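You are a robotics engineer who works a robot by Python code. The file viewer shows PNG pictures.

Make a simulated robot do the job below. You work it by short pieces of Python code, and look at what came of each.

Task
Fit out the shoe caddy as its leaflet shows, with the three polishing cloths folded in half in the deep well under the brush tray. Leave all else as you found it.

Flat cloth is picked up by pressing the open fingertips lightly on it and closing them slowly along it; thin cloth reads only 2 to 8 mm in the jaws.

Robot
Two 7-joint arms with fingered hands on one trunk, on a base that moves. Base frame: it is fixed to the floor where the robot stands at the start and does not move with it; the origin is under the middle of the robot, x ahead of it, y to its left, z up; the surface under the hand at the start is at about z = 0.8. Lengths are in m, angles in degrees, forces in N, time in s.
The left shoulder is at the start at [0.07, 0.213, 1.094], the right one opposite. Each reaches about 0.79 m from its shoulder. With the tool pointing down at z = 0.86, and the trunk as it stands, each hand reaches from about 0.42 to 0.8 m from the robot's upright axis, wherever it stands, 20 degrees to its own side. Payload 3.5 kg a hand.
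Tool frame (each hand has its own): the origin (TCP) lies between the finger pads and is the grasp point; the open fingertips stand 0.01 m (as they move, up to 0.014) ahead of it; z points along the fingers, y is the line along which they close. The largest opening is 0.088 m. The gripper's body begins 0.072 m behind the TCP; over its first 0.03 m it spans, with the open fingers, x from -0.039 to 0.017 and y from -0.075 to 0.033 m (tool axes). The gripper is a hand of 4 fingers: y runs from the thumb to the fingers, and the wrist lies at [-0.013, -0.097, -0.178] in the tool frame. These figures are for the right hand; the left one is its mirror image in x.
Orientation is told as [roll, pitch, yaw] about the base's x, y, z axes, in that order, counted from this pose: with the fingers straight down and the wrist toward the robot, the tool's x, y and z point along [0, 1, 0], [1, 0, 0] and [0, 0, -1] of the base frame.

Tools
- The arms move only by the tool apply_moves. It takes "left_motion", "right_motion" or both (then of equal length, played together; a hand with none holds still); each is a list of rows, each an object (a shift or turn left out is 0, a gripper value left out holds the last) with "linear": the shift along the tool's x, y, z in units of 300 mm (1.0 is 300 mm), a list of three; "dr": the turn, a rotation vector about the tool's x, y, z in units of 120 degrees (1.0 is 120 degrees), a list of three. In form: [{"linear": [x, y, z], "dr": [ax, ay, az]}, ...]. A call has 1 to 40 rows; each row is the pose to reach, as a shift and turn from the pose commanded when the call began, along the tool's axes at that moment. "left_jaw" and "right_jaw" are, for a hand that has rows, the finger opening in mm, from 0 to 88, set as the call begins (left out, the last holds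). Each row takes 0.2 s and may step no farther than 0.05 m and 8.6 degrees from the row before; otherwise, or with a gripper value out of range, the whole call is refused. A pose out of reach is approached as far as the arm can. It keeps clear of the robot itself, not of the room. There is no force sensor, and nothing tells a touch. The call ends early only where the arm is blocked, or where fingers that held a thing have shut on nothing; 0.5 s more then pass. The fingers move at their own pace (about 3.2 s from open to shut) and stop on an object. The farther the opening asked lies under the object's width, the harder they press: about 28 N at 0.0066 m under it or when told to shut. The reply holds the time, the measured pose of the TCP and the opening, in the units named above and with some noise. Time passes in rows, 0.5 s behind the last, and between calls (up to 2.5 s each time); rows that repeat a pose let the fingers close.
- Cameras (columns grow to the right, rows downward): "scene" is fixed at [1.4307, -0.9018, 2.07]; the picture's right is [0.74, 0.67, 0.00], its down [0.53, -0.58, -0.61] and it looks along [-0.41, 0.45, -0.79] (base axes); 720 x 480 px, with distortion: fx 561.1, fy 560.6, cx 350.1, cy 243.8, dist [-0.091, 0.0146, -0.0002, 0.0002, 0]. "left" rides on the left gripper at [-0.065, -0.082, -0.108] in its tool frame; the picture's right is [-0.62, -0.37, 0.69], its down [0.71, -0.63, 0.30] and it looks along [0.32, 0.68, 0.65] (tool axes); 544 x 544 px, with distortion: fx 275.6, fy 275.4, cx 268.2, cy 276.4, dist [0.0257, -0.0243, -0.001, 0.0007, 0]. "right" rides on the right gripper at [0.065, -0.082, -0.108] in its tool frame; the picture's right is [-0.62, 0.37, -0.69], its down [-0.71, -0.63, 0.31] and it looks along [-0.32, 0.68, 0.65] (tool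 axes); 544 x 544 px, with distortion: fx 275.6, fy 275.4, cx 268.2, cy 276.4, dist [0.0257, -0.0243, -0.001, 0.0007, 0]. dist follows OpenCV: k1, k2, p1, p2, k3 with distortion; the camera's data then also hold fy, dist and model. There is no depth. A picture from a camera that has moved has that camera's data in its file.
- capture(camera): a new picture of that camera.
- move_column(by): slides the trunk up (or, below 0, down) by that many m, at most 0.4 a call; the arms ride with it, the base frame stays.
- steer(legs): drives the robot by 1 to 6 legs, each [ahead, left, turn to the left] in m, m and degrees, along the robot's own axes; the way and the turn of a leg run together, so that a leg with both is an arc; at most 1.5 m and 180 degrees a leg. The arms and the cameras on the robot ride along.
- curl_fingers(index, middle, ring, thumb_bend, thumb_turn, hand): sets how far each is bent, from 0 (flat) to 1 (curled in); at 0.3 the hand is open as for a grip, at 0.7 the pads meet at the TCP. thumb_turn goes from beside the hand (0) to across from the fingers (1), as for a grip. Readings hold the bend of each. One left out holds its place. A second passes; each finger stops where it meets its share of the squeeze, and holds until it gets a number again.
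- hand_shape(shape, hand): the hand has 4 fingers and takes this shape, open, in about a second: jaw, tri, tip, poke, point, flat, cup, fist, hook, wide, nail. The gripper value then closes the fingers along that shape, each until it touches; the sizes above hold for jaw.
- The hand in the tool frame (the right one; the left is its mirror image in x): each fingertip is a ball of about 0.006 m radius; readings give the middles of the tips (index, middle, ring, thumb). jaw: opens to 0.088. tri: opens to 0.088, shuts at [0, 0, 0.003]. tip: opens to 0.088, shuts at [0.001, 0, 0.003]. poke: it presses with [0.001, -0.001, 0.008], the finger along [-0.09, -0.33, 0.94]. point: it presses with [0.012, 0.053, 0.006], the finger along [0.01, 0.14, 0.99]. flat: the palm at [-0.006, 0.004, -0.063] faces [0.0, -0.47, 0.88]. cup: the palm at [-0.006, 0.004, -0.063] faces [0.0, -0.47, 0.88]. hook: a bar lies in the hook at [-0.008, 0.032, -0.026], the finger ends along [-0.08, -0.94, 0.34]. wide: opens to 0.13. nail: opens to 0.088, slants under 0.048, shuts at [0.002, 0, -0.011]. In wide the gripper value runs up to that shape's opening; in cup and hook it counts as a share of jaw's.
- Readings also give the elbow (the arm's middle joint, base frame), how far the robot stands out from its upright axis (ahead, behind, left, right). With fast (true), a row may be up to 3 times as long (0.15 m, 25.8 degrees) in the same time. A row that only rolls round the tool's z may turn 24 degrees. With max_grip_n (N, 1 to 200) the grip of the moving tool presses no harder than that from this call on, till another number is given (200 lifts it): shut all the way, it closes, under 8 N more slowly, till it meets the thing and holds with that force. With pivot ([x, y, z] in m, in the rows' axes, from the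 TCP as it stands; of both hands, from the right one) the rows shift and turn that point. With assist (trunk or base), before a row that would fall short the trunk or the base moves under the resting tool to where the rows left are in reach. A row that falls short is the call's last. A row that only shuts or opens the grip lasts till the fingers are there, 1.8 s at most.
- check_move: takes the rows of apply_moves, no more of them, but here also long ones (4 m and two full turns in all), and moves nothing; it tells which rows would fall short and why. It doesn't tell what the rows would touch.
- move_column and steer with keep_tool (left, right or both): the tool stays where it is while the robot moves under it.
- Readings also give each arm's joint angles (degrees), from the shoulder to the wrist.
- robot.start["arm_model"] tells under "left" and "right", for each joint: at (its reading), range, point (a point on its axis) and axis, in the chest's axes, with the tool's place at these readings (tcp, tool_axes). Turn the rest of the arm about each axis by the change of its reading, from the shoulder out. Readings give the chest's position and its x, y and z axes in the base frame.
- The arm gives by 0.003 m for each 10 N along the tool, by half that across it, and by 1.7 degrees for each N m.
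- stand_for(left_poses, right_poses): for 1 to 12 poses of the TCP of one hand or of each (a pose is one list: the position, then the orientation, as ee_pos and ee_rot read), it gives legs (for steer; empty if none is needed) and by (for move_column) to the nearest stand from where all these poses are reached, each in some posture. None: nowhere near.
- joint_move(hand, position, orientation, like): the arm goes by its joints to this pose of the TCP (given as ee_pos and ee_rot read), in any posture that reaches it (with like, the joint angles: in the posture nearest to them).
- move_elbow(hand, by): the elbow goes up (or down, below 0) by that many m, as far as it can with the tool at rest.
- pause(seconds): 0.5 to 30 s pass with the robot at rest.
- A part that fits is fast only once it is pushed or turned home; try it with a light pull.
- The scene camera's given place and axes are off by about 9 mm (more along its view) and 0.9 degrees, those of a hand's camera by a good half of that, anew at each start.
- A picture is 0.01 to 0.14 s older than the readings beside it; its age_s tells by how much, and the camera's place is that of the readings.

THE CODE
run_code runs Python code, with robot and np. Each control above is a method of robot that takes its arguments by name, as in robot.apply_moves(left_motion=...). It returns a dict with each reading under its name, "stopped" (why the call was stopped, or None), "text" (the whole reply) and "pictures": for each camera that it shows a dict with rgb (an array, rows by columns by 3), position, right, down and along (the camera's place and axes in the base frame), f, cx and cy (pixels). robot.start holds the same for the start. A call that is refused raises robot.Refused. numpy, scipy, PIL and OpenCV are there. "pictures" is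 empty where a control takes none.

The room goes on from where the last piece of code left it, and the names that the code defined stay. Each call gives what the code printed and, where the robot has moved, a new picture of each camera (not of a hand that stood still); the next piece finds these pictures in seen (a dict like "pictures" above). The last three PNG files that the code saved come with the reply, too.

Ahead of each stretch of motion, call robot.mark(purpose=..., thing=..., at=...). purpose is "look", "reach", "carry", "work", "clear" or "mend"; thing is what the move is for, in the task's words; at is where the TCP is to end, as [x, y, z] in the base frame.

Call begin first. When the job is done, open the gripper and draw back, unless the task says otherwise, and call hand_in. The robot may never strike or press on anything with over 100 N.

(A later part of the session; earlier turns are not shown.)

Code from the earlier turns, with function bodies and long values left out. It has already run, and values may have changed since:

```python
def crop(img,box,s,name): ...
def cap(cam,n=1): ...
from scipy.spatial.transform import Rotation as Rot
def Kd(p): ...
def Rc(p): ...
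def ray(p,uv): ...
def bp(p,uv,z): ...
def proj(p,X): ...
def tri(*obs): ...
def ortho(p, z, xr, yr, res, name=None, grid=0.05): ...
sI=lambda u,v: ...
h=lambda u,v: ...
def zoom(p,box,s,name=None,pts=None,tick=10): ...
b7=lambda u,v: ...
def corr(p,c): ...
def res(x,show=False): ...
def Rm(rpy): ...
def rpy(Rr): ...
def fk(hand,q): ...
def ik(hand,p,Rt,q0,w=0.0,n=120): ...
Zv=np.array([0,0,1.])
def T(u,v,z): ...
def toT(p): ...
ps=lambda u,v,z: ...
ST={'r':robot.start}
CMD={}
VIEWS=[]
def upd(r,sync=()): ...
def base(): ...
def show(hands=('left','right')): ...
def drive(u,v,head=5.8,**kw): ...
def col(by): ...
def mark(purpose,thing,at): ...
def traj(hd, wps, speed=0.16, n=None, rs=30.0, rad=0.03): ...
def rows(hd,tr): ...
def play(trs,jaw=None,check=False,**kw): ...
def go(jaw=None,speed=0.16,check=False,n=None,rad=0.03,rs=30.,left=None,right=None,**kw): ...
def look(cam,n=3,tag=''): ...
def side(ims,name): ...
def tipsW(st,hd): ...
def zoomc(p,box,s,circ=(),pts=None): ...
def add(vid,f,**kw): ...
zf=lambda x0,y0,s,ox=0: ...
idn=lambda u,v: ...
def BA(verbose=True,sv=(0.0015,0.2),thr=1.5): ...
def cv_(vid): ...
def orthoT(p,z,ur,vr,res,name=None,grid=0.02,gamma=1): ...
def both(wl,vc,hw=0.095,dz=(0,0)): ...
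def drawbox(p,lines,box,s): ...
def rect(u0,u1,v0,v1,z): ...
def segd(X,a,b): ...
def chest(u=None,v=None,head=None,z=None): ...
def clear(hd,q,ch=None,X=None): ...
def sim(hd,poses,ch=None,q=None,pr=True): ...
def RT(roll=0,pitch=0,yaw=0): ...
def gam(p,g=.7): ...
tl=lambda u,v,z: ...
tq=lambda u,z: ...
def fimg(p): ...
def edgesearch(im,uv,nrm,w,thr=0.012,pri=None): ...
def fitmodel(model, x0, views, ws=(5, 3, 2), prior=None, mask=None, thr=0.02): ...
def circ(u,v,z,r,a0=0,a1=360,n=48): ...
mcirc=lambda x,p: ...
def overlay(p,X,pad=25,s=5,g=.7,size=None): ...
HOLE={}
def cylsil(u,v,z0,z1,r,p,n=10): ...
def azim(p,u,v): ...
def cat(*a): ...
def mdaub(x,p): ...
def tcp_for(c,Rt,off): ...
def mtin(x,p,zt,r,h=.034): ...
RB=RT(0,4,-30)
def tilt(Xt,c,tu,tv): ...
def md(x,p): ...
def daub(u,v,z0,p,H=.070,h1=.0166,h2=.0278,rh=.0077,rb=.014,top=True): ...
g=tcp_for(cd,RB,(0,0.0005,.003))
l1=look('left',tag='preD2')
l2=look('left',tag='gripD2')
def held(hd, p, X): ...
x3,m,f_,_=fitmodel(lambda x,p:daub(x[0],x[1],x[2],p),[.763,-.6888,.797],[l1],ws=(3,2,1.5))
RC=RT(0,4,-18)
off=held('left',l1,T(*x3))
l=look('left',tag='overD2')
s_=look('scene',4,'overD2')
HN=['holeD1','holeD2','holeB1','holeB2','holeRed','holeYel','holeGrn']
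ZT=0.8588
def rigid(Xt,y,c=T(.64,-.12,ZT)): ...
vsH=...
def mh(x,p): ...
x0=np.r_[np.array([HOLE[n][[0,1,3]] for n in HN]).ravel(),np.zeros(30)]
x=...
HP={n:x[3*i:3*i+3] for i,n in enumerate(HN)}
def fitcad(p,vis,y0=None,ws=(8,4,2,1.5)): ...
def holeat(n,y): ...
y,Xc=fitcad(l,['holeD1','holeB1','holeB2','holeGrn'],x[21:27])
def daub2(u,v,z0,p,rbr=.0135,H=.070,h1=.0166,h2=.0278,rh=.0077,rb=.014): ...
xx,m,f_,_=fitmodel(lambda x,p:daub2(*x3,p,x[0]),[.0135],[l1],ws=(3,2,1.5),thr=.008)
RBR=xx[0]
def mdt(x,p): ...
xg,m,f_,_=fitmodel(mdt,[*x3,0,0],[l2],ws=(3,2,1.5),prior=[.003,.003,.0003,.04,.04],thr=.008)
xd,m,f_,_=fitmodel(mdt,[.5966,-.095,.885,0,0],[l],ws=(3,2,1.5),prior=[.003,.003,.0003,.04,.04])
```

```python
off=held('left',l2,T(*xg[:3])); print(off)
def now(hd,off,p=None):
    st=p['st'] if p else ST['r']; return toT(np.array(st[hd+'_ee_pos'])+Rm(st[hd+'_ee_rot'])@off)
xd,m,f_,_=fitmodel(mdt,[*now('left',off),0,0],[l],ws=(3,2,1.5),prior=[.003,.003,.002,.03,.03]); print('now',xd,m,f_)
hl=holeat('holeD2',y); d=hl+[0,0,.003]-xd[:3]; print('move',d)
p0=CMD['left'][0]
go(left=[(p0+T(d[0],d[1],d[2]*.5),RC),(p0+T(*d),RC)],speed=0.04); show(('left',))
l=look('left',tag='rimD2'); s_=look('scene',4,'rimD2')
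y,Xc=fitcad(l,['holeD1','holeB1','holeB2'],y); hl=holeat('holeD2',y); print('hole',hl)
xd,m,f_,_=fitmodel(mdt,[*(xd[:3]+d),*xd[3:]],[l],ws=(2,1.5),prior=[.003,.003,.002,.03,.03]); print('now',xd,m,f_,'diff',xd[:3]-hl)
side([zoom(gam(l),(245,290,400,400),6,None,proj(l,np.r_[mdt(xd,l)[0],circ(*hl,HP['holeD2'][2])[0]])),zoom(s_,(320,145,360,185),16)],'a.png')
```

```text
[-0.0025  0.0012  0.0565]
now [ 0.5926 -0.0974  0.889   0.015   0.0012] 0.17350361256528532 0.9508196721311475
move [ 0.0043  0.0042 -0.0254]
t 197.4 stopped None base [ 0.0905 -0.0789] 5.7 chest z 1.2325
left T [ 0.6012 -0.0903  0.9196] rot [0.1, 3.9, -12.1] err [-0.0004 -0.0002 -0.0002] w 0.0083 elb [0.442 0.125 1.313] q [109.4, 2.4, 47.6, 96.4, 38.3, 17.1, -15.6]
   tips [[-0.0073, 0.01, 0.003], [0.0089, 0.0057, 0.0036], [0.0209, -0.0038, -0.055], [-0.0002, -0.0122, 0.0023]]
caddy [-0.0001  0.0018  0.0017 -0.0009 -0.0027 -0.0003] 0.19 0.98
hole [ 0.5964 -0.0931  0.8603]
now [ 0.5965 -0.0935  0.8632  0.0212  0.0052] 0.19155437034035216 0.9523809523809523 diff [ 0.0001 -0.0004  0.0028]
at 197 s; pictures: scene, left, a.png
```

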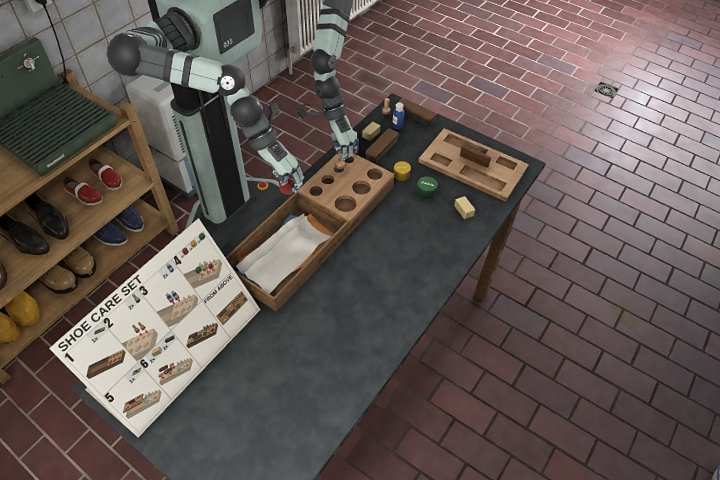

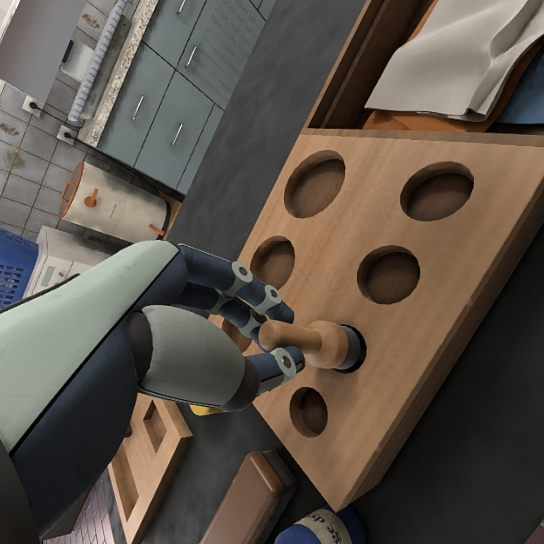

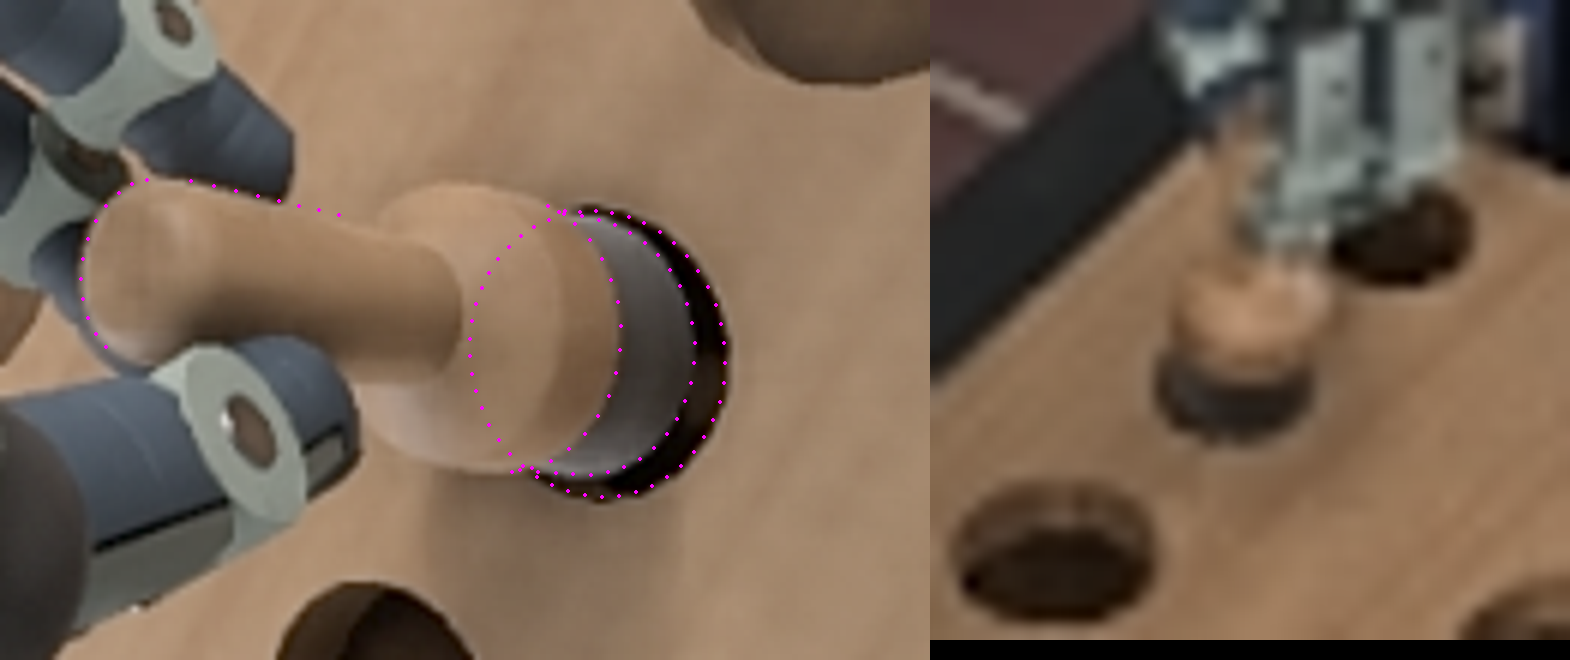

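```python
p0=CMD['left'][0]+T(-.0005,0,0)
go(left=[(p0+T(0,0,-.002),RC),(p0+T(-.0003,0,-.024),RC)],speed=0.03); show(('left',))
l=look('left',tag='inD2')
y,Xc=fitcad(l,['holeD1','holeB1','holeB2'],y); hl=holeat('holeD2',y)
def mdtop(x,p):
    a=azim(p,x[0],x[1]); S_=cylsil(x[0],x[1],x[2]+.046,x[2]+.066,.0077,p,8)
    return cat((S_[0][:8],S_[1][:8]),circ(x[0],x[1],x[2]+.0692,.0072,a+100,a+260,12))
zoom(gam(l),(245,290,400,400),6,'a.png')
```

```text
STOPPED stopped in row 6 (left hand): the held thing left the tool; the commanded pose is now the measured one clock: 199.9
left_ee_pos: [0.6066, -0.0284, 0.8958]
left_ee_rot: [0.2, 3.9, -12.2]
left_grip_width: 0.0
left_shape: tri
left_bend: [0.7, 0.71, 0.95, 0.7, 1.0]
left_fingertips: [[-0.0081, 0.0046, 0.0026], [0.0084, 0.0032, 0.0035], [0.0203, -0.0055, -0.0455], [0.0002, -0.0046, 0.0036]]
left_joint angl
t 199.9 stopped stopped in row 6 (left hand): the held thing left the tool; the commanded pose is now the measured one base [ 0.0905 -0.0789] 5.6 chest z 1.2325
left T [ 0.6006 -0.0896  0.8958] rot [0.2, 3.9, -12.2] err [0. 0. 0.] w 0.0 elb [0.447 0.122 1.296] q [106.3, 1.5, 45.8, 94.5, 36.3, 19.0, -16.5]
   tips [[-0.0081, 0.0046, 0.0026], [0.0084, 0.0032, 0.0035], [0.0203, -0.0055, -0.0455], [0.0002, -0.0046, 0.0036]]
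caddy [ 0.0001  0.0019  0.0027 -0.0006 -0.0131 -0.0005] 0.16 0.96
at 200 s; pictures: scene, left, a.png
```

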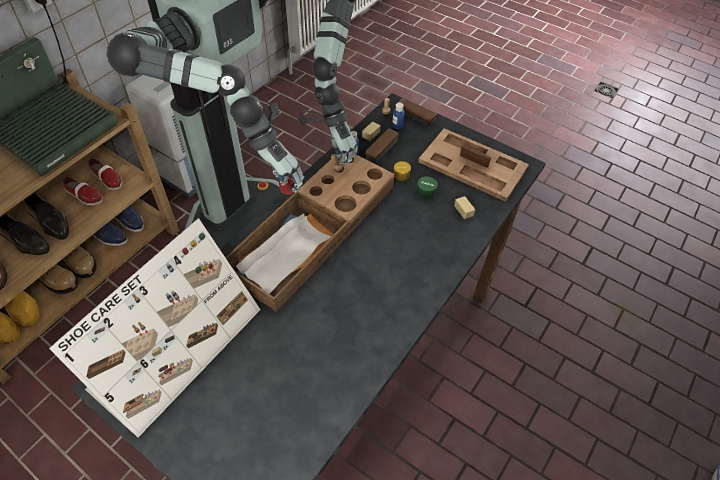

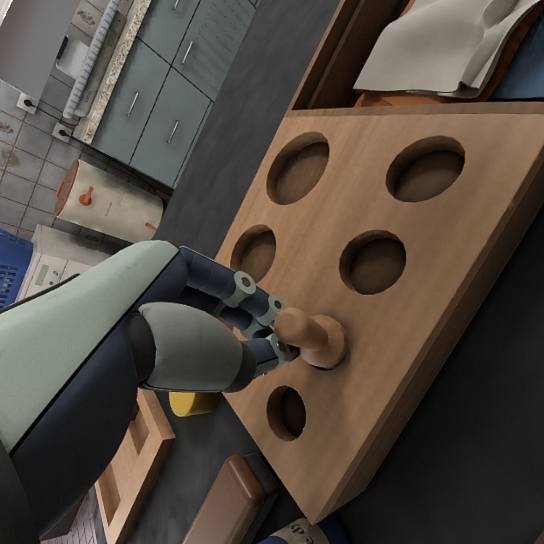

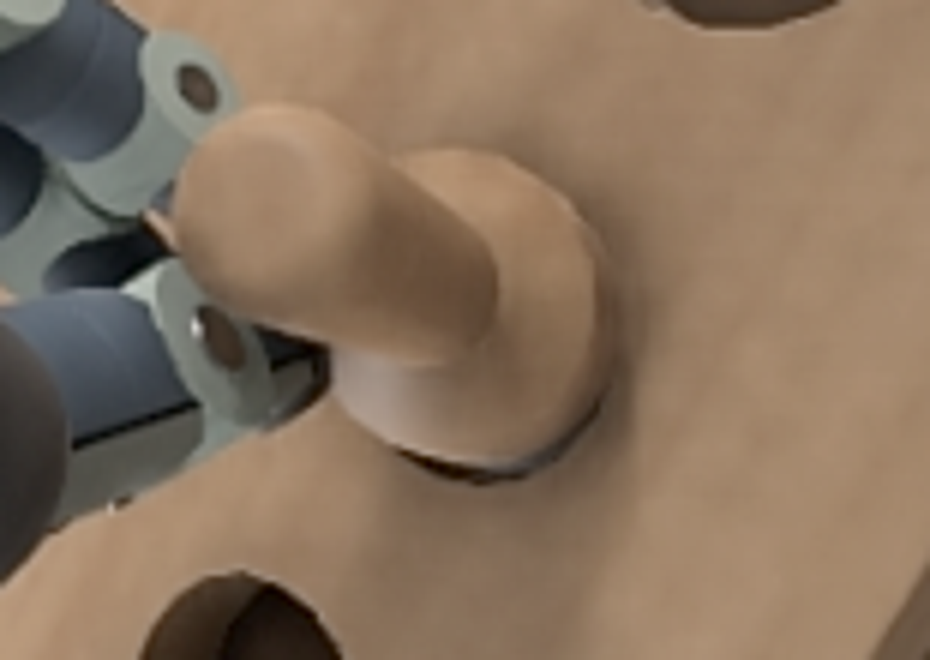

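```python
mark('clear','dauber',T(.60,-.07,.96))
p0=CMD['left'][0]; ex=RC[:,0]
print(toT(ex))
go(left=[(p0+ex*.016+[0,0,.004],RC),(p0+ex*.018+[0,0,.06],RC)],speed=0.05,rad=.005); show(('left',))
l=look('left',tag='afterD2'); s_=look('scene',4,'afterD2')
y,Xc=fitcad(l,['holeB1','holeB2','holeGrn'],y*[1,1,1,0,0,0]); hl=holeat('holeD2',y); print(hl)
side([zoom(gam(l),(260,270,440,440),4.5),zoom(s_,(310,135,370,195),12)],'a.png')
```

```text
[ 0.309   0.9511 -0.    ]
STOPPED stopped in row 3 (left hand): the held thing left the tool; the commanded pose is now the measured one clock: 200.8
left_ee_pos: [0.6088, -0.0167, 0.899]
left_ee_rot: [0.1, 3.9, -12.1]
left_grip_width: 0.0
left_shape: tri
left_bend: [0.71, 0.71, 1.0, 0.7, 1.0]
left_fingertips: [[-0.0075, 0.0038, 0.0032], [0.0066, 0.0019, 0.0025], [0.0209, -0.0057, -0.0526], [-0.0007, -0.0024, 0.0019]]
left_joint angl
t 200.8 stopped stopped in row 3 (left hand): the held thing left the tool; the commanded pose is now the measured one base [ 0.0905 -0.0789] 5.7 chest z 1.2325
left T [ 0.604  -0.0781  0.899 ] rot [0.1, 3.9, -12.1] err [0. 0. 0.] w 0.0 elb [0.446 0.131 1.3  ] q [107.1, 3.2, 45.1, 95.4, 35.3, 18.6, -17.7]
   tips [[-0.0075, 0.0038, 0.0032], [0.0066, 0.0019, 0.0025], [0.0209, -0.0057, -0.0526], [-0.0007, -0.0024, 0.0019]]
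caddy [-0.0001  0.0015  0.0025  0.0003  0.      0.0009] 0.19 0.96
[ 0.5964 -0.0935  0.8613]
at 201 s; pictures: scene, left, a.png
```

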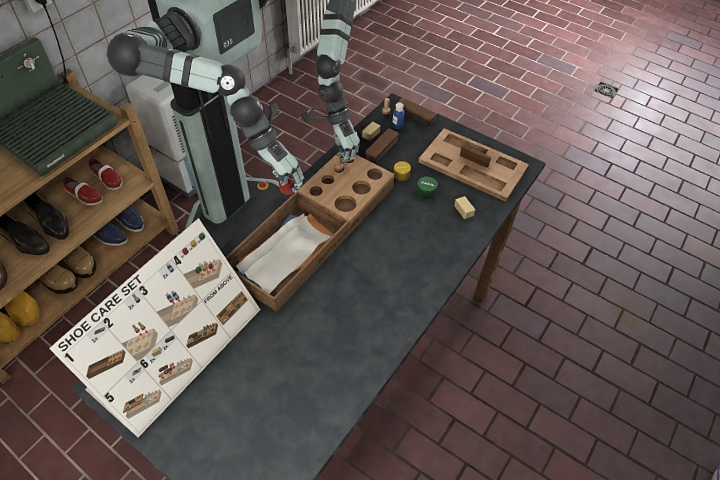

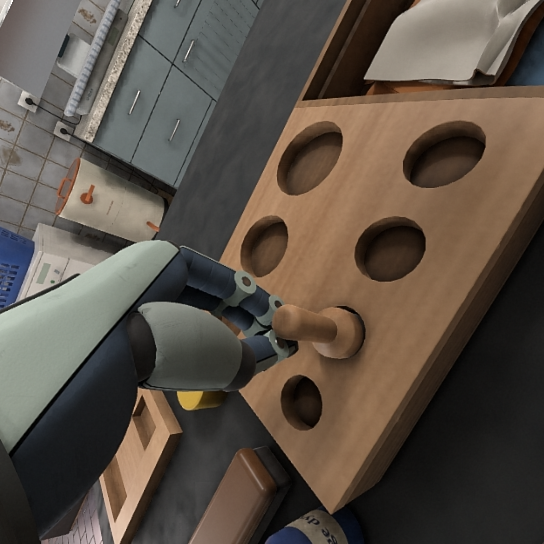

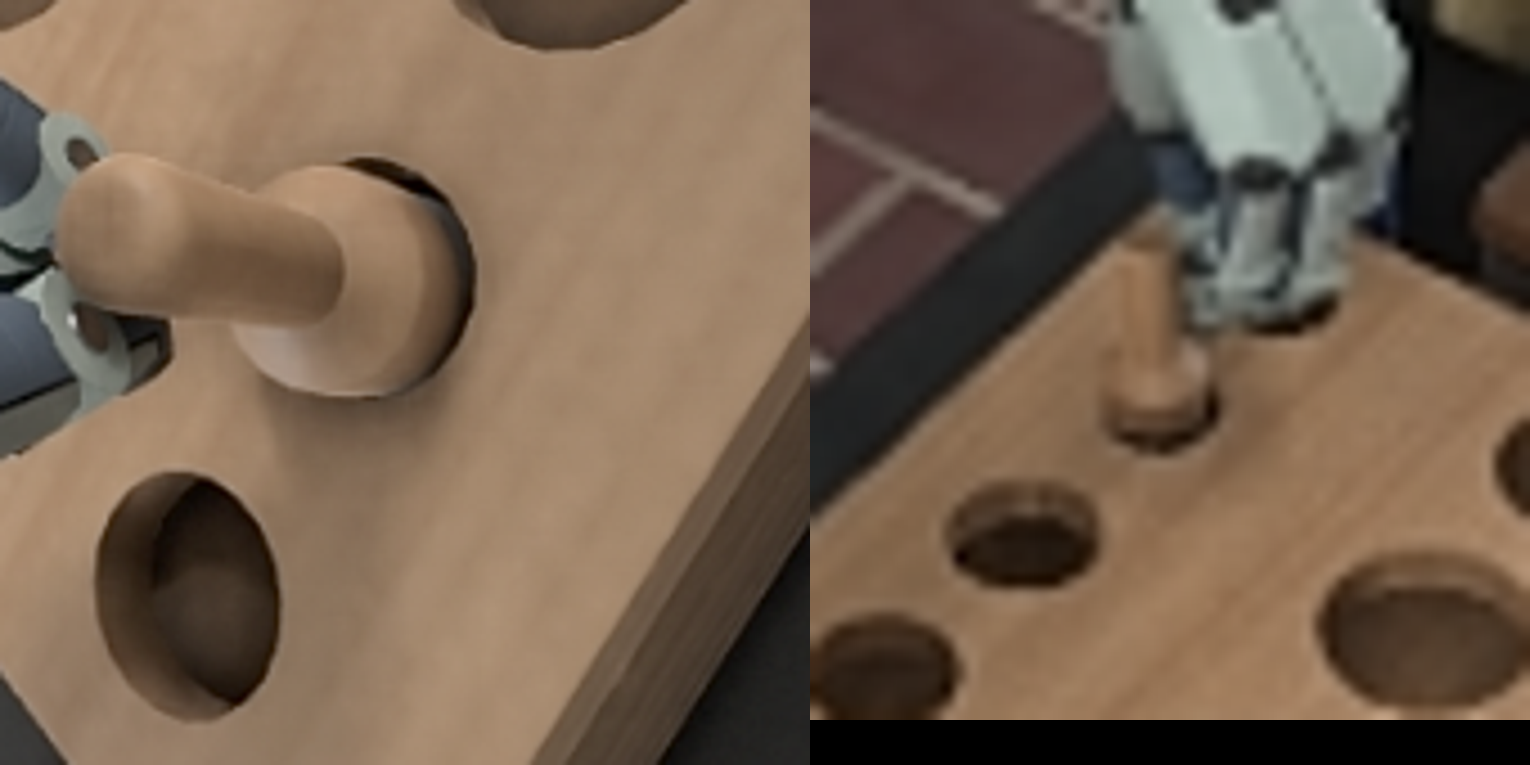

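```python
def daub3(u,v,z0,p,H=.070,h1=.0166,h2=.0278,rh=.0077,rb=.014):
    a=azim(p,u,v); return cat(cylsil(u,v,z0+h2+.018,z0+H-.004,rh,p,8),circ(u,v,z0+h1,rb-.0002,a-30,a+50,10),circ(u,v,z0+H-.0008,rh-.0005,a+100,a+260,12),circ(u,v,z0+h2-.001,rb,a+85,a+130,5),circ(u,v,z0+h2-.001,rb,a-130,a-85,5))
def multi(model,x0,views,dirs,**kw):
    best=None
    for d in dirs:
        x,m,f_,_=fitmodel(model,np.array(x0)+d,views,**kw)
        if best is None or (f_-m*.5)>(best[2]-best[1]*.5): best=(x,m,f_)
    return best
print(multi(lambda x,p:daub3(*x,p),[*hl[:2],.845],[l],[np.array([0,0,k]) for k in(-.006,-.003,0,.003)],ws=(4,2,1.5)),hl)
RE=RT(0,0,20); cd=T(.527,.264,.855)
mark('reach','dauber',cd)
p0=CMD['left'][0]
wl=[(p0+ex*.004+[0,0,.055],RC),(T(.55,.15,.965),RT(0,0,8)),(cd+[0,0,.07],RE),(cd+[0,0,.038],RE)]
print(go(left=wl,check=True)[:80])
go(left=wl,jaw=36,speed=0.18); show(('left',))
l=look('left',tag='hoverD1')
mdf=lambda x,p:cat(daub(*x,p),daub2(*x,p))
def grid(s=.004): return [np.array([a,b,0]) for a in(-s,0,s) for b in(-s,0,s)]
x,m,f_=multi(mdf,[.527,.264,.798],[l],grid(),ws=(5,3,1.5),prior=[.01,.01,.002],thr=.008); print(x,m,f_)
overlay(l,mdf(x,l)[0],size=700,pad=20).save('a.png')
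```

```text
(array([ 0.5931, -0.0935,  0.8477]), 0.29395679249989826, 0.8292682926829268) [ 0.5964 -0.0935  0.8613]
every row is in reach
left fingertips at the last pose, as now bent (base frame)
t 205.4 stopped None base [ 0.0905 -0.0789] 5.7 chest z 1.2318
left T [0.5277 0.263  0.8933] rot [0.0, -0.1, 25.7] err [ 0.0007 -0.001   0.0003] w 0.0347 elb [0.318 0.374 1.303] q [122.9, 55.9, 18.7, 122.2, 30.4, 40.3, -23.0]
   tips [[-0.0071, 0.0238, 0.0038], [0.0067, 0.0235, 0.0041], [0.0211, -0.0068, -0.0461], [0.0003, -0.0248, 0.0029]]
[0.525  0.2617 0.7976] 0.21267295342543796 0.9032258064516129
at 205 s; pictures: scene, left, a.png
```

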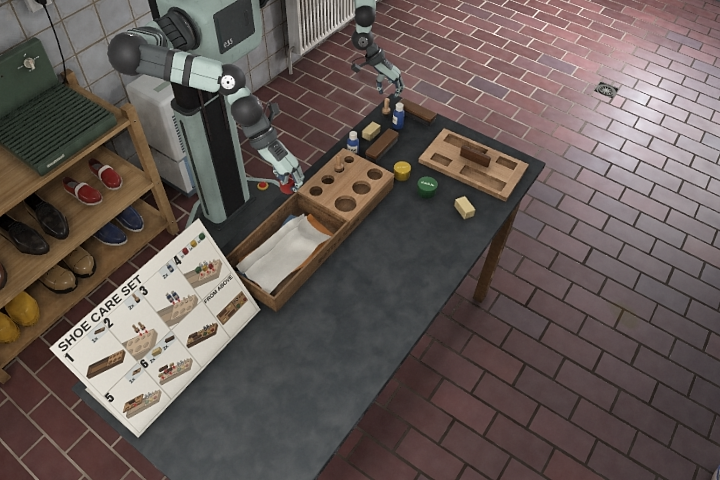

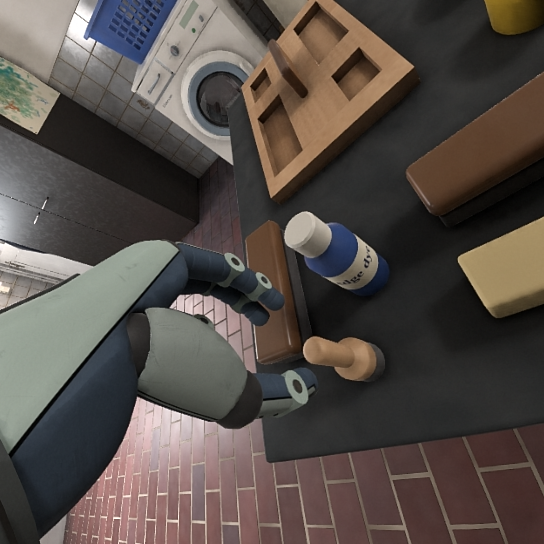

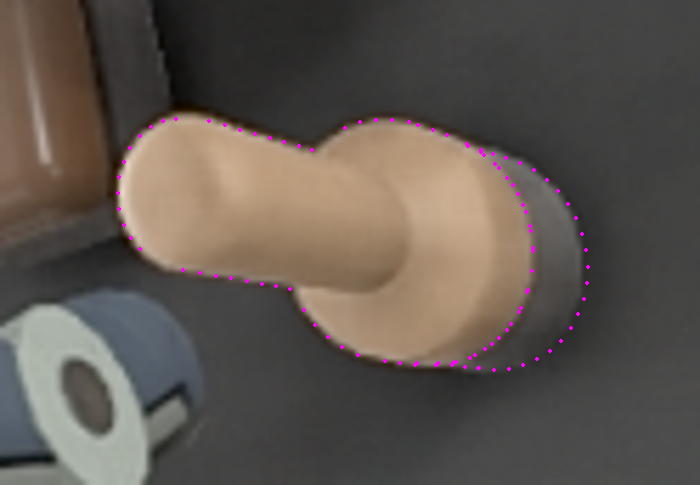

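```python
cd=T(x[0],x[1],x[2]+.057); g=tcp_for(cd,RE,(0,0.0005,.003))-(np.array(ST['r']['left_ee_pos'])-CMD['left'][0])
go(left=[(g+[0,0,.025],RE),(g,RE)],speed=0.05)
go(left=[(g,RE)],jaw=0,n=2,max_grip_n=8); show(('left',)); l2=look('left',tag='gripD1')
xg,m,f_=multi(mdt,[*x,0,0],[l2],[np.r_[d,0,0] for d in grid(.002)],ws=(4,2,1.5),prior=[.004,.004,.002,.03,.03],thr=.008); print('at grip',xg,m,f_)
off=held('left',l2,T(*xg[:3])); print(off)
a=zoom(gam(l2),(245,290,400,400),5,None,proj(l2,mdt(xg,l2)[0]))
if 0.004<ST['r']['left_grip_width']<0.016:
    mark('carry','dauber',T(.596,-.043,.905))
    RC=RT(0,0,-8); t=tcp_for(T(.596,-.043,.875),RC,off)
    go(left=[(g+[0,0,.125],RE),(T(.575,.03,.985),RT(0,0,-2)),(t+[0,0,.035],RC),(t,RC)],speed=0.17); show(('left',))
    l=look('left',tag='overD1'); s_=look('scene',4,'overD1')
    y,Xc=fitcad(l,['holeB1','holeB2','holeGrn'],y*[1,1,1,0,0,0]); hl=holeat('holeD1',y); print('hole',hl)
    xd,m,f_=multi(mdt,[*now('left',off),*xg[3:]],[l],[np.r_[d,0,0] for d in grid(.0015)],ws=(3,2,1.5),prior=[.003,.003,.002,.03,.03]); print('now',xd,m,f_,'diff',xd[:3]-hl)
    side([a,zoom(gam(l),(245,270,400,400),5,None,proj(l,np.r_[mdt(xd,l)[0],circ(*hl,HP['holeD1'][2])[0]]))],'a.png'); zoom(s_,(325,130,370,180),16,'b.png')
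```

```text
t 208.8 stopped None base [ 0.0905 -0.0789] 5.7 chest z 1.2328
left T [0.524  0.2621 0.8572] rot [0.0, -0.1, 25.7] err [ 0.0001 -0.0004 -0.0001] w 0.0077 elb [0.331 0.37  1.279] q [113.6, 54.9, 20.2, 118.6, 23.2, 43.6, -26.5]
   tips [[-0.0066, 0.0073, 0.0037], [0.0073, 0.0086, 0.0031], [0.0213, -0.0056, -0.0514], [-0.0001, -0.0121, 0.0015]]
at grip [ 0.5227  0.262   0.8015 -0.0188 -0.041 ] 0.1974122884209169 0.8181818181818182
[ 0.0004 -0.0013  0.0557]
t 213.5 stopped None base [ 0.0905 -0.0789] 5.6 chest z 1.2322
left T [ 0.5971 -0.0439  0.9308] rot [-0.1, 0.0, -2.1] err [-0.0001 -0.0003  0.0001] w 0.0077 elb [0.436 0.144 1.333] q [113.8, 5.7, 44.1, 105.9, 41.4, 24.8, -2.4]
   tips [[-0.0066, 0.0073, 0.0037], [0.0073, 0.0086, 0.0031], [0.0213, -0.0042, -0.0547], [-0.0001, -0.0121, 0.0015]]
caddy [-0.0002  0.002   0.0023 -0.      0.0001  0.0006] 0.21 0.97
hole [ 0.5957 -0.0426  0.8611]
now [ 0.5961 -0.0433  0.8749 -0.0316 -0.028 ] 0.21207095848011004 0.953125 diff [ 0.0005 -0.0007  0.0138]
at 214 s; pictures: scene, left, a.png, b.png
```

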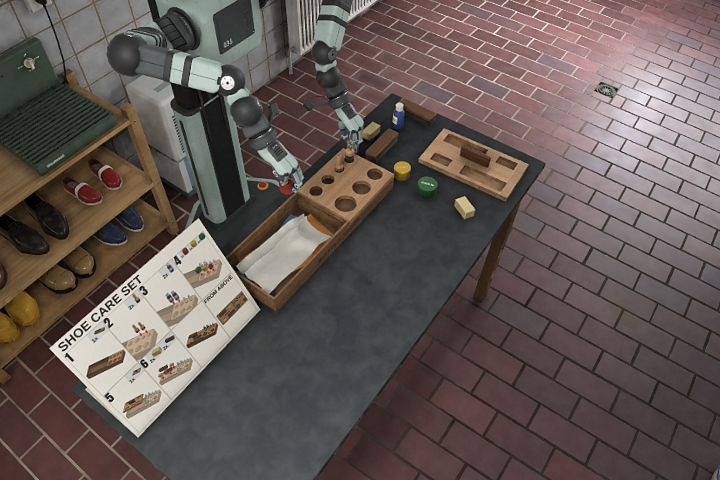

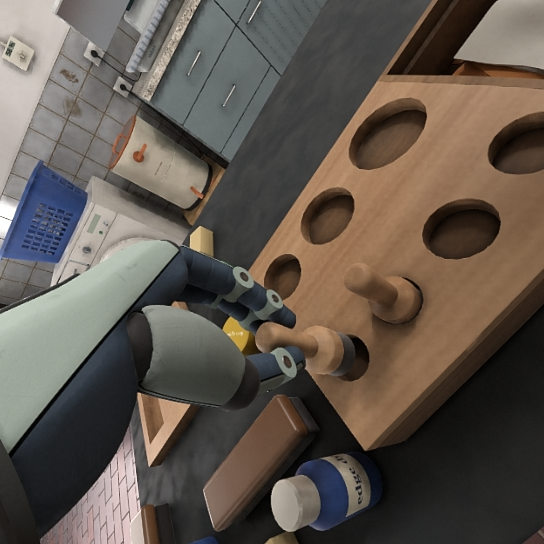

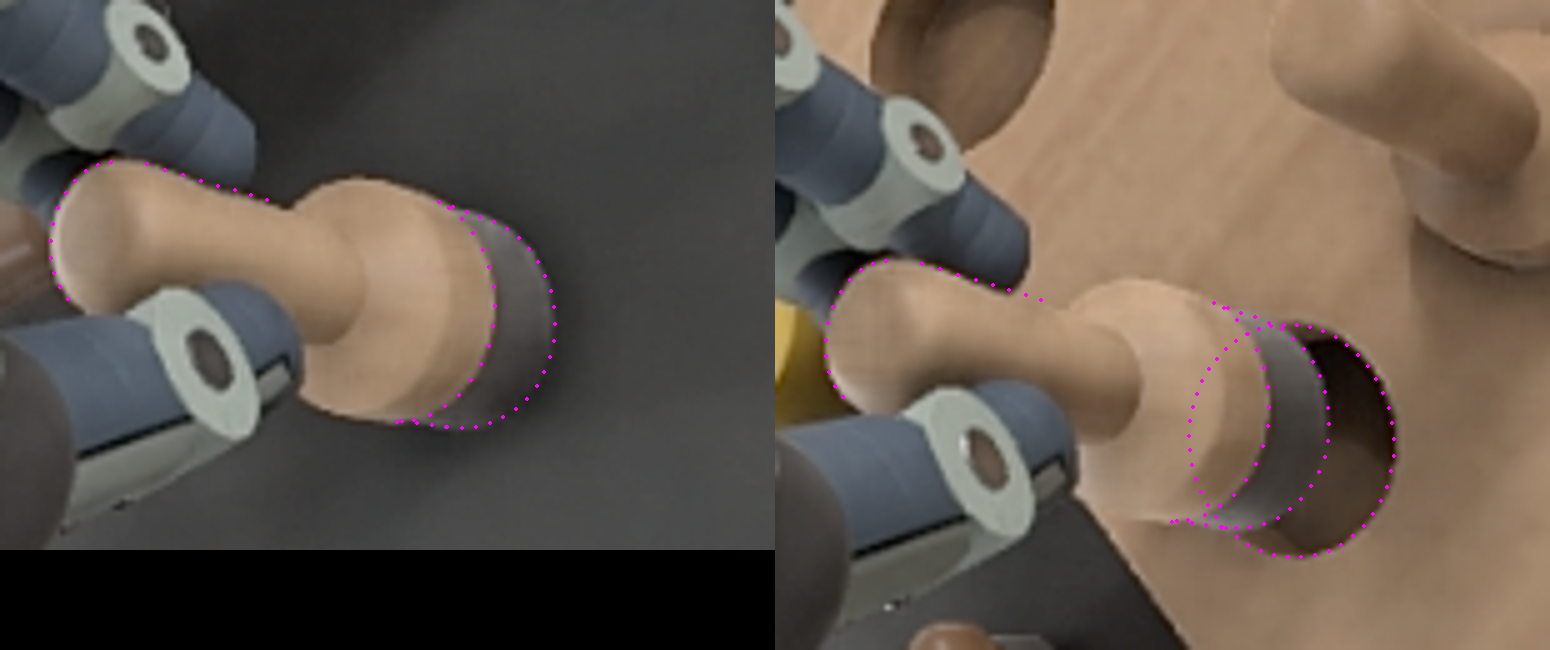

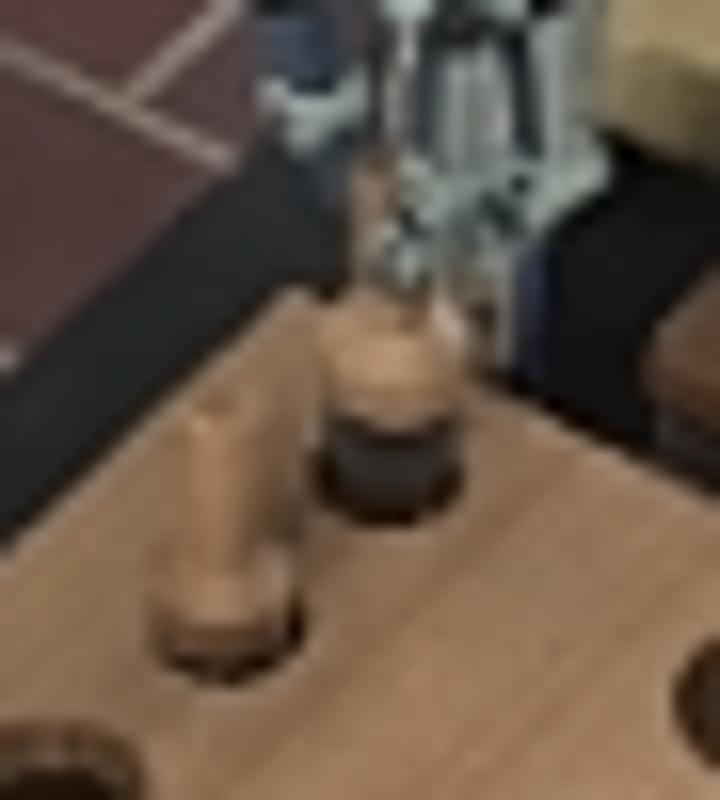

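```python
p0=CMD['left'][0]; d=hl-xd[:3]
go(left=[(p0+T(d[0],d[1],-.008),RC),(p0+T(d[0],d[1],d[2]-.012),RC)],speed=0.03); show(('left',))
l=look('left',tag='inD1'); a=zoom(gam(l),(245,250,440,400),4)
if not ST['r']['stopped']:
    mark('clear','dauber',CMD['left'][0]+[0,0,.05])
    p1=CMD['left'][0]; go(left=[(p1,RC)],jaw=30,n=2)
    go(left=[(p1+[0,0,.045],RC)],speed=0.08); show(('left',))
    l=look('left',tag='afterD1'); s_=look('scene',4,'afterD1'); side([a,zoom(gam(l),(260,250,455,420),4)],'a.png'); zoom(s_,(315,125,375,190),12,'b.png')
```

```text
t 215.1 stopped None base [ 0.0905 -0.0789] 5.7 chest z 1.2326
left T [ 0.5971 -0.0441  0.9061] rot [-0.1, -0.1, -2.2] err [ 0.0003 -0.0012  0.0012] w 0.0075 elb [0.442 0.141 1.312] q [109.6, 5.2, 43.2, 103.5, 40.0, 27.5, -4.1]
   tips [[-0.0066, 0.0073, 0.0037], [0.0075, 0.0096, 0.0028], [0.0213, -0.0042, -0.0547], [-0.0001, -0.0121, 0.0015]]
t 217.7 stopped None base [ 0.0905 -0.0789] 5.6 chest z 1.2325
left T [ 0.597  -0.0434  0.9498] rot [-0.1, 0.0, -2.2] err [ 0.0002 -0.0006 -0.0001] w 0.0289 elb [0.431 0.148 1.345] q [116.3, 6.8, 45.7, 107.2, 43.0, 23.0, -2.1]
   tips [[-0.006, 0.0211, 0.0041], [0.007, 0.0213, 0.0029], [0.0207, -0.0064, -0.0468], [0.0001, -0.022, 0.0031]]
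at 218 s; pictures: scene, left, a.png, b.png
```

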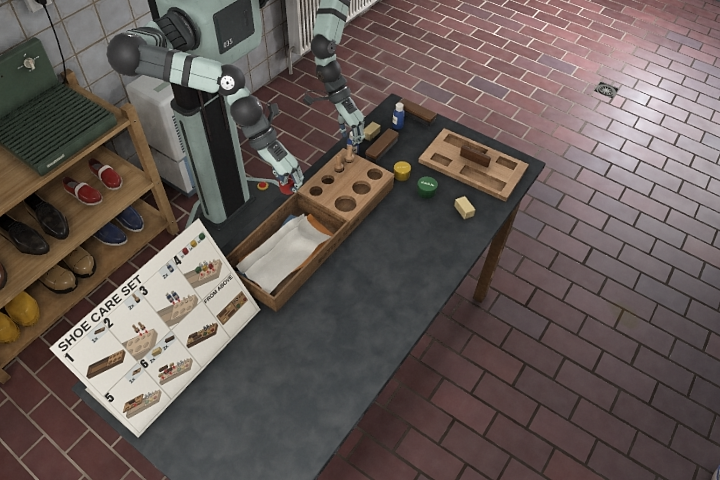

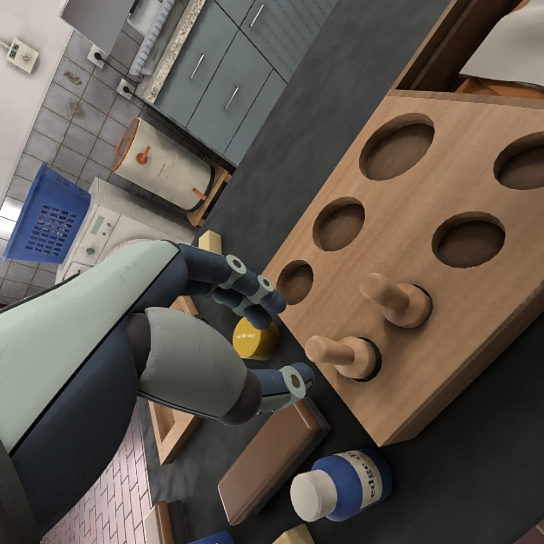

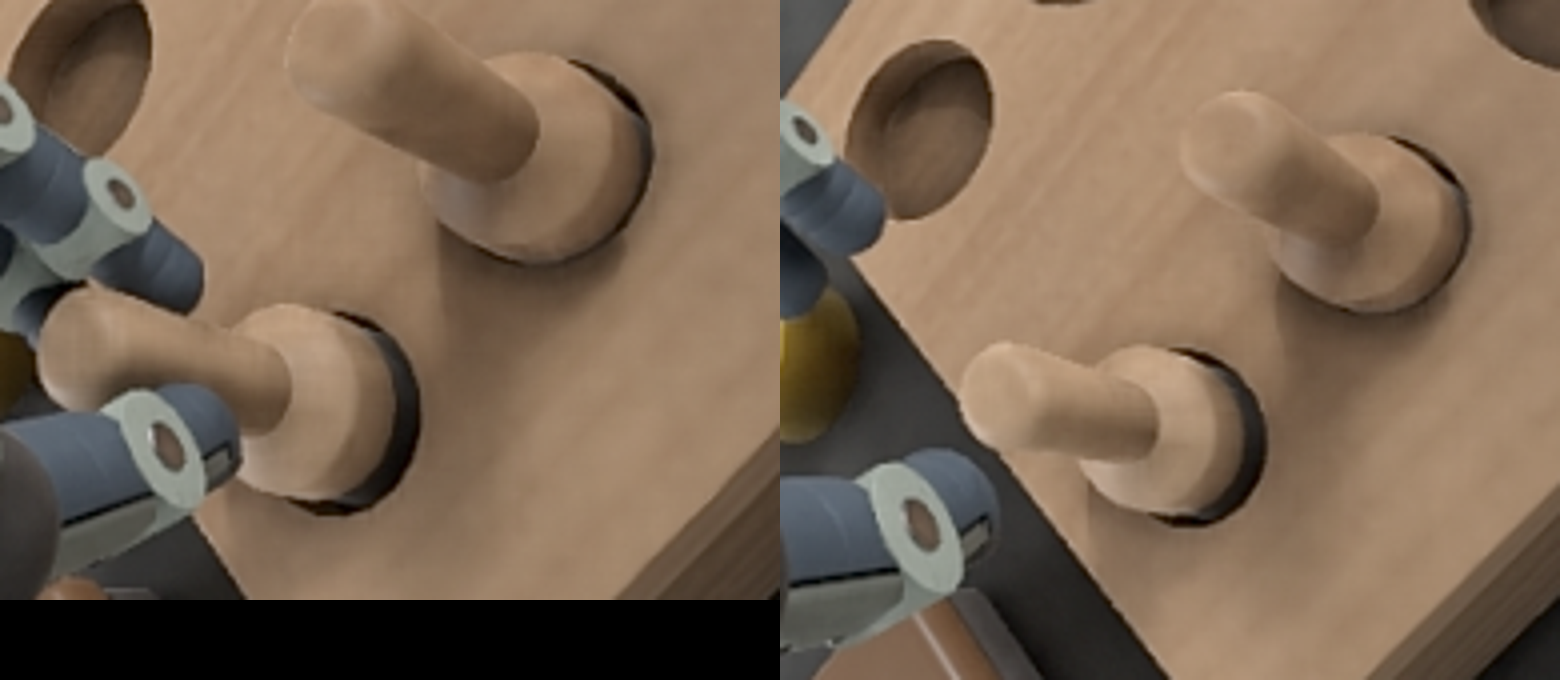

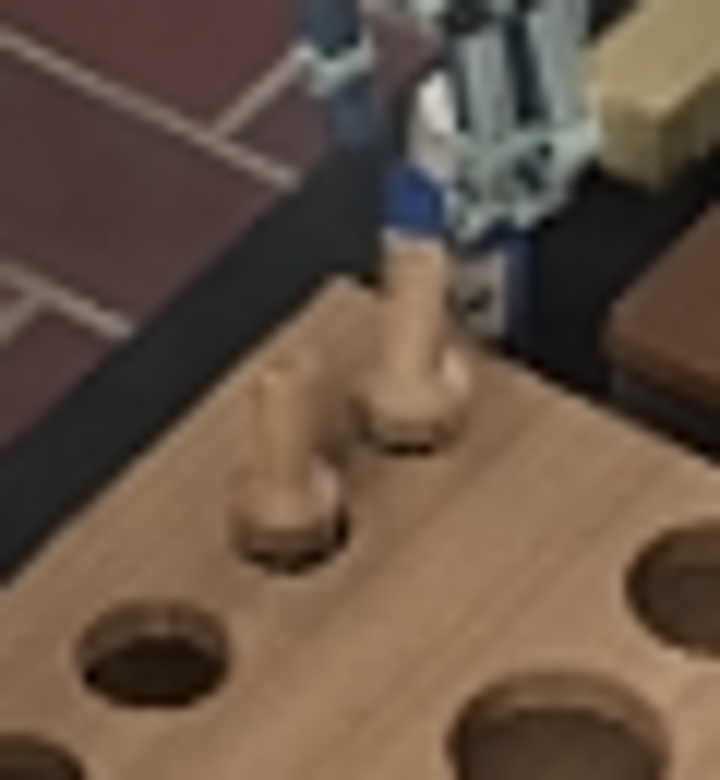

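```python
y,Xc=fitcad(l,['holeB1','holeB2','holeGrn','holeYel'],y); lprev=cv_(VIEWS[-3]['id']) 
for n in('holeD1','holeD2'):
    hl=holeat(n,y); x,m,f_=multi(lambda x,p:daub3(*x,p),[*hl[:2],.847],[l],[np.array([a,a,k]) for k in(-.004,0,.004) for a in(-.001,.001)],ws=(4,2,1.5),prior=[.0005,.0005,.01]); print(n,x-hl,m,f_)
def bott(u,v,z0,p,H=.090,hc=.073,rc=.0115,hs=.062,rb=.018,full=True):
    a=azim(p,u,v); parts=[circ(u,v,z0+.001,rb-.0004,a-85,a+85,20),cylsil(u,v,z0+.004,z0+hs-.003,rb,p,10),circ(u,v,z0+hc,rc,a-80,a+80,12)]
    if full: parts+=[circ(u,v,z0+H-.0006,rc-.0003,a+95,a+265,16),cylsil(u,v,z0+H-.008,z0+H-.002,rc,p,3)]
    return cat(*parts)
ids={p['tag']+p['cam']:p['id'] for p in VIEWS}
vA=cv_(ids['hoverD1left']); vB=l; v1=cv_(1)
t2=toT(bp(vA,(302,232),.8875)); t1=toT(bp(vB,(309,495),.8875)); print(t1,t2)
def mb(x,p):
    k=0 if p is vA else 2
    return bott(x[k],x[k+1],.7985,p,*x[4:7],.062,x[7])
x,m,f_,_=fitmodel(mb,[*t2[:2],*t1[:2],.09,.073,.0115,.018],[vA,vB],ws=(8,5,3,1.5),prior=[.01]*4+[.004,.004,.002,.002],thr=.008); print(x,m,f_); BD=x[4:]; B2=x[:2]; B1=x[2:4]
side([overlay(p,mb(x,p)[0],size=750,pad=15) for p in(vA,vB)],'a.png')
```

```text
caddy [-0.      0.0015  0.0028 -0.0012 -0.0001  0.0007] 0.2 1.0
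holeD1 [ 0.0007  0.     -0.0128] 0.223029986575067 0.8723404255319149
holeD2 [ 0.0062  0.0011 -0.0259] 0.31862840420575056 0.8421052631578947
[0.5525 0.033  0.8875] [0.5868 0.2375 0.8875]
[0.5894 0.2387 0.5533 0.0355 0.0909 0.0731 0.0122 0.0183] 0.2036845450962324 0.9551282051282052
at 218 s; pictures: a.png
```

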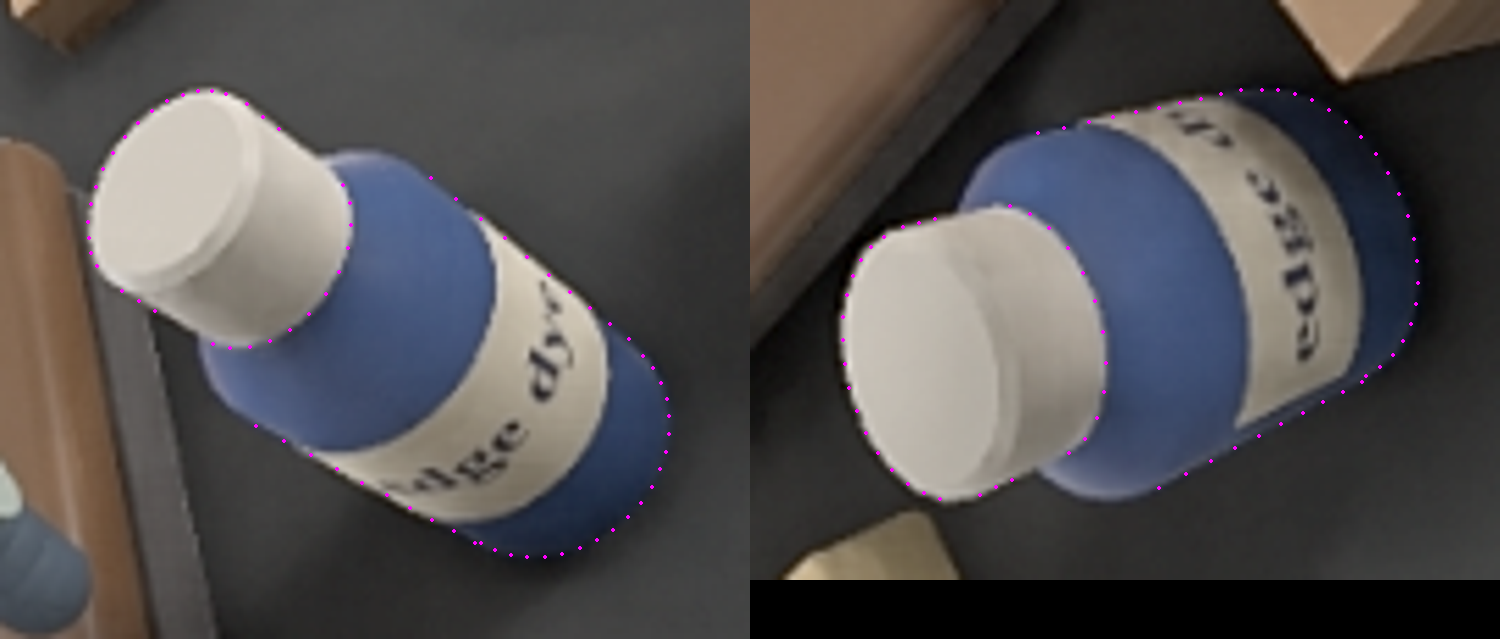

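```python
import inspect
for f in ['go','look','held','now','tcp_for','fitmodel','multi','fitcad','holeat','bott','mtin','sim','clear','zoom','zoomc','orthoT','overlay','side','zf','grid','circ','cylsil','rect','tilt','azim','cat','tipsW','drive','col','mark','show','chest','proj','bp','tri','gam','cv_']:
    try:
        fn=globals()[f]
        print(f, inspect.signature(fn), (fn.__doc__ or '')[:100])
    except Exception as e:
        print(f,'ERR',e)
print(ids)
print(BD)
show(['left','right'])
```

```text
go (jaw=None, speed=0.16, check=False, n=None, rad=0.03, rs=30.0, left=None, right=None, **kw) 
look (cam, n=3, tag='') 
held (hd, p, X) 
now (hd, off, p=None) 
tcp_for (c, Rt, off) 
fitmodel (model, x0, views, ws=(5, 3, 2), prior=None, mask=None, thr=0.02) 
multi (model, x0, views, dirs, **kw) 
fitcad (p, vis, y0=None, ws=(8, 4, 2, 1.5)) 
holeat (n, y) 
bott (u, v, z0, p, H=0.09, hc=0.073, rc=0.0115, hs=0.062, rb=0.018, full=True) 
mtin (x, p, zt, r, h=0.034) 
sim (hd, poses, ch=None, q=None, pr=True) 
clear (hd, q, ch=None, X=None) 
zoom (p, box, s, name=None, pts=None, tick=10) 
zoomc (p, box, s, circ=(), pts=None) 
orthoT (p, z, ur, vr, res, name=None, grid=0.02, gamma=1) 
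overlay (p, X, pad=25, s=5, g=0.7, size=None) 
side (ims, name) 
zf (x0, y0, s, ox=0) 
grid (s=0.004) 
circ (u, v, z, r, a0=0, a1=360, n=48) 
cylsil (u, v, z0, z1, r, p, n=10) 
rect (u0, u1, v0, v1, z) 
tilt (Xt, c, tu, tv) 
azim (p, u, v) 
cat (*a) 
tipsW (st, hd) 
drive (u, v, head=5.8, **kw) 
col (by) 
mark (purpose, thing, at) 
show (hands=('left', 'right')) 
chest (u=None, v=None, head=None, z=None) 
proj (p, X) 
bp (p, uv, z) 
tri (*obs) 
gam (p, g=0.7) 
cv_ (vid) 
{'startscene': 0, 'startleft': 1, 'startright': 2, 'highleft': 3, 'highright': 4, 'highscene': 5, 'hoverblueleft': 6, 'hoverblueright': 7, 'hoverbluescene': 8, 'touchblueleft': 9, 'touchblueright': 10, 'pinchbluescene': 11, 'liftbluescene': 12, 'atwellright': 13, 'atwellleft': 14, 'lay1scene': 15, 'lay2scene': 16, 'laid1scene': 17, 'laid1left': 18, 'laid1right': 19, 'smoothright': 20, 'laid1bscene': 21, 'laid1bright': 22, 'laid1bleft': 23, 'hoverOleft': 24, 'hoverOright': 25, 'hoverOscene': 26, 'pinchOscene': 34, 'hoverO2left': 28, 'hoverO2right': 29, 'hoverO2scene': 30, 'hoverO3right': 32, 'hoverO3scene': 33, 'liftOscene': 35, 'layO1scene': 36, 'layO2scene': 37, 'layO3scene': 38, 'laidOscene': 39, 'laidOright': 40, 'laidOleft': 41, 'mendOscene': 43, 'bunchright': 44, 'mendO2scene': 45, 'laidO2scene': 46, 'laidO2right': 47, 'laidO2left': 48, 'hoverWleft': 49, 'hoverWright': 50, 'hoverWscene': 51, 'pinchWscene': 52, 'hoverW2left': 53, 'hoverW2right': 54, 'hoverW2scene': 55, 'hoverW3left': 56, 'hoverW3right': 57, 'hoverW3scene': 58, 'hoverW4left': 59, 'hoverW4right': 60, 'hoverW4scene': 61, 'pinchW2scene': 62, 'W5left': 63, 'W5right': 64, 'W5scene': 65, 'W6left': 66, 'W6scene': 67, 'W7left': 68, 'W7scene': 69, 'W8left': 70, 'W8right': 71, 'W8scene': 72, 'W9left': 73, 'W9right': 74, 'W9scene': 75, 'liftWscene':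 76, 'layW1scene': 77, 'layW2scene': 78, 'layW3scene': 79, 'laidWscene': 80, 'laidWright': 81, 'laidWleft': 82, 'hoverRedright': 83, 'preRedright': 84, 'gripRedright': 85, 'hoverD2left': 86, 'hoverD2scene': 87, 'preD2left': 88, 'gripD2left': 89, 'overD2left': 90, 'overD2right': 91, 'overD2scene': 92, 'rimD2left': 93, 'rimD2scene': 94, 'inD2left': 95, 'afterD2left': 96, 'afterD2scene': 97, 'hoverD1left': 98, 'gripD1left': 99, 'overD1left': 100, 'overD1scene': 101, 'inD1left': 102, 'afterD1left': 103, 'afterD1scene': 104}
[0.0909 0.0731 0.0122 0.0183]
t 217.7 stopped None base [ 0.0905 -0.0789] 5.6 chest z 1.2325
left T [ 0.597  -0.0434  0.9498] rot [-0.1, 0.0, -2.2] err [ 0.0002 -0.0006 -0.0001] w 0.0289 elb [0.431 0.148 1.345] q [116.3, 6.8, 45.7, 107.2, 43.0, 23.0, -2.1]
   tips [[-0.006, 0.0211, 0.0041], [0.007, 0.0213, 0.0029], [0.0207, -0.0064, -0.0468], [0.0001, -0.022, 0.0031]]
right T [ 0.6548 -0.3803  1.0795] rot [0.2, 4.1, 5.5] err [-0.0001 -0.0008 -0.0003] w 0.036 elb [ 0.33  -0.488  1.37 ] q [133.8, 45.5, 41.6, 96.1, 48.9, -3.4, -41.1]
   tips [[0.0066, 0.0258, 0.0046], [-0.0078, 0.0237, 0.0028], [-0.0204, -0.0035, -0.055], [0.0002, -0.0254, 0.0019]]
at 218 s; pictures: none, as the robot has not moved
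```

```python
ps=look('scene',3,'preB'); pl=look('left',3,'preB')
from PIL import Image
Image.fromarray(ps['rgb']).resize((1440,960),Image.LANCZOS).save('s.png')
Image.fromarray(gam(pl)['rgb'] if isinstance(gam(pl),dict) else gam(pl)).resize((1088,1088),Image.LANCZOS).save('l.png')
```

```text
at 218 s; pictures: s.png, l.png
```

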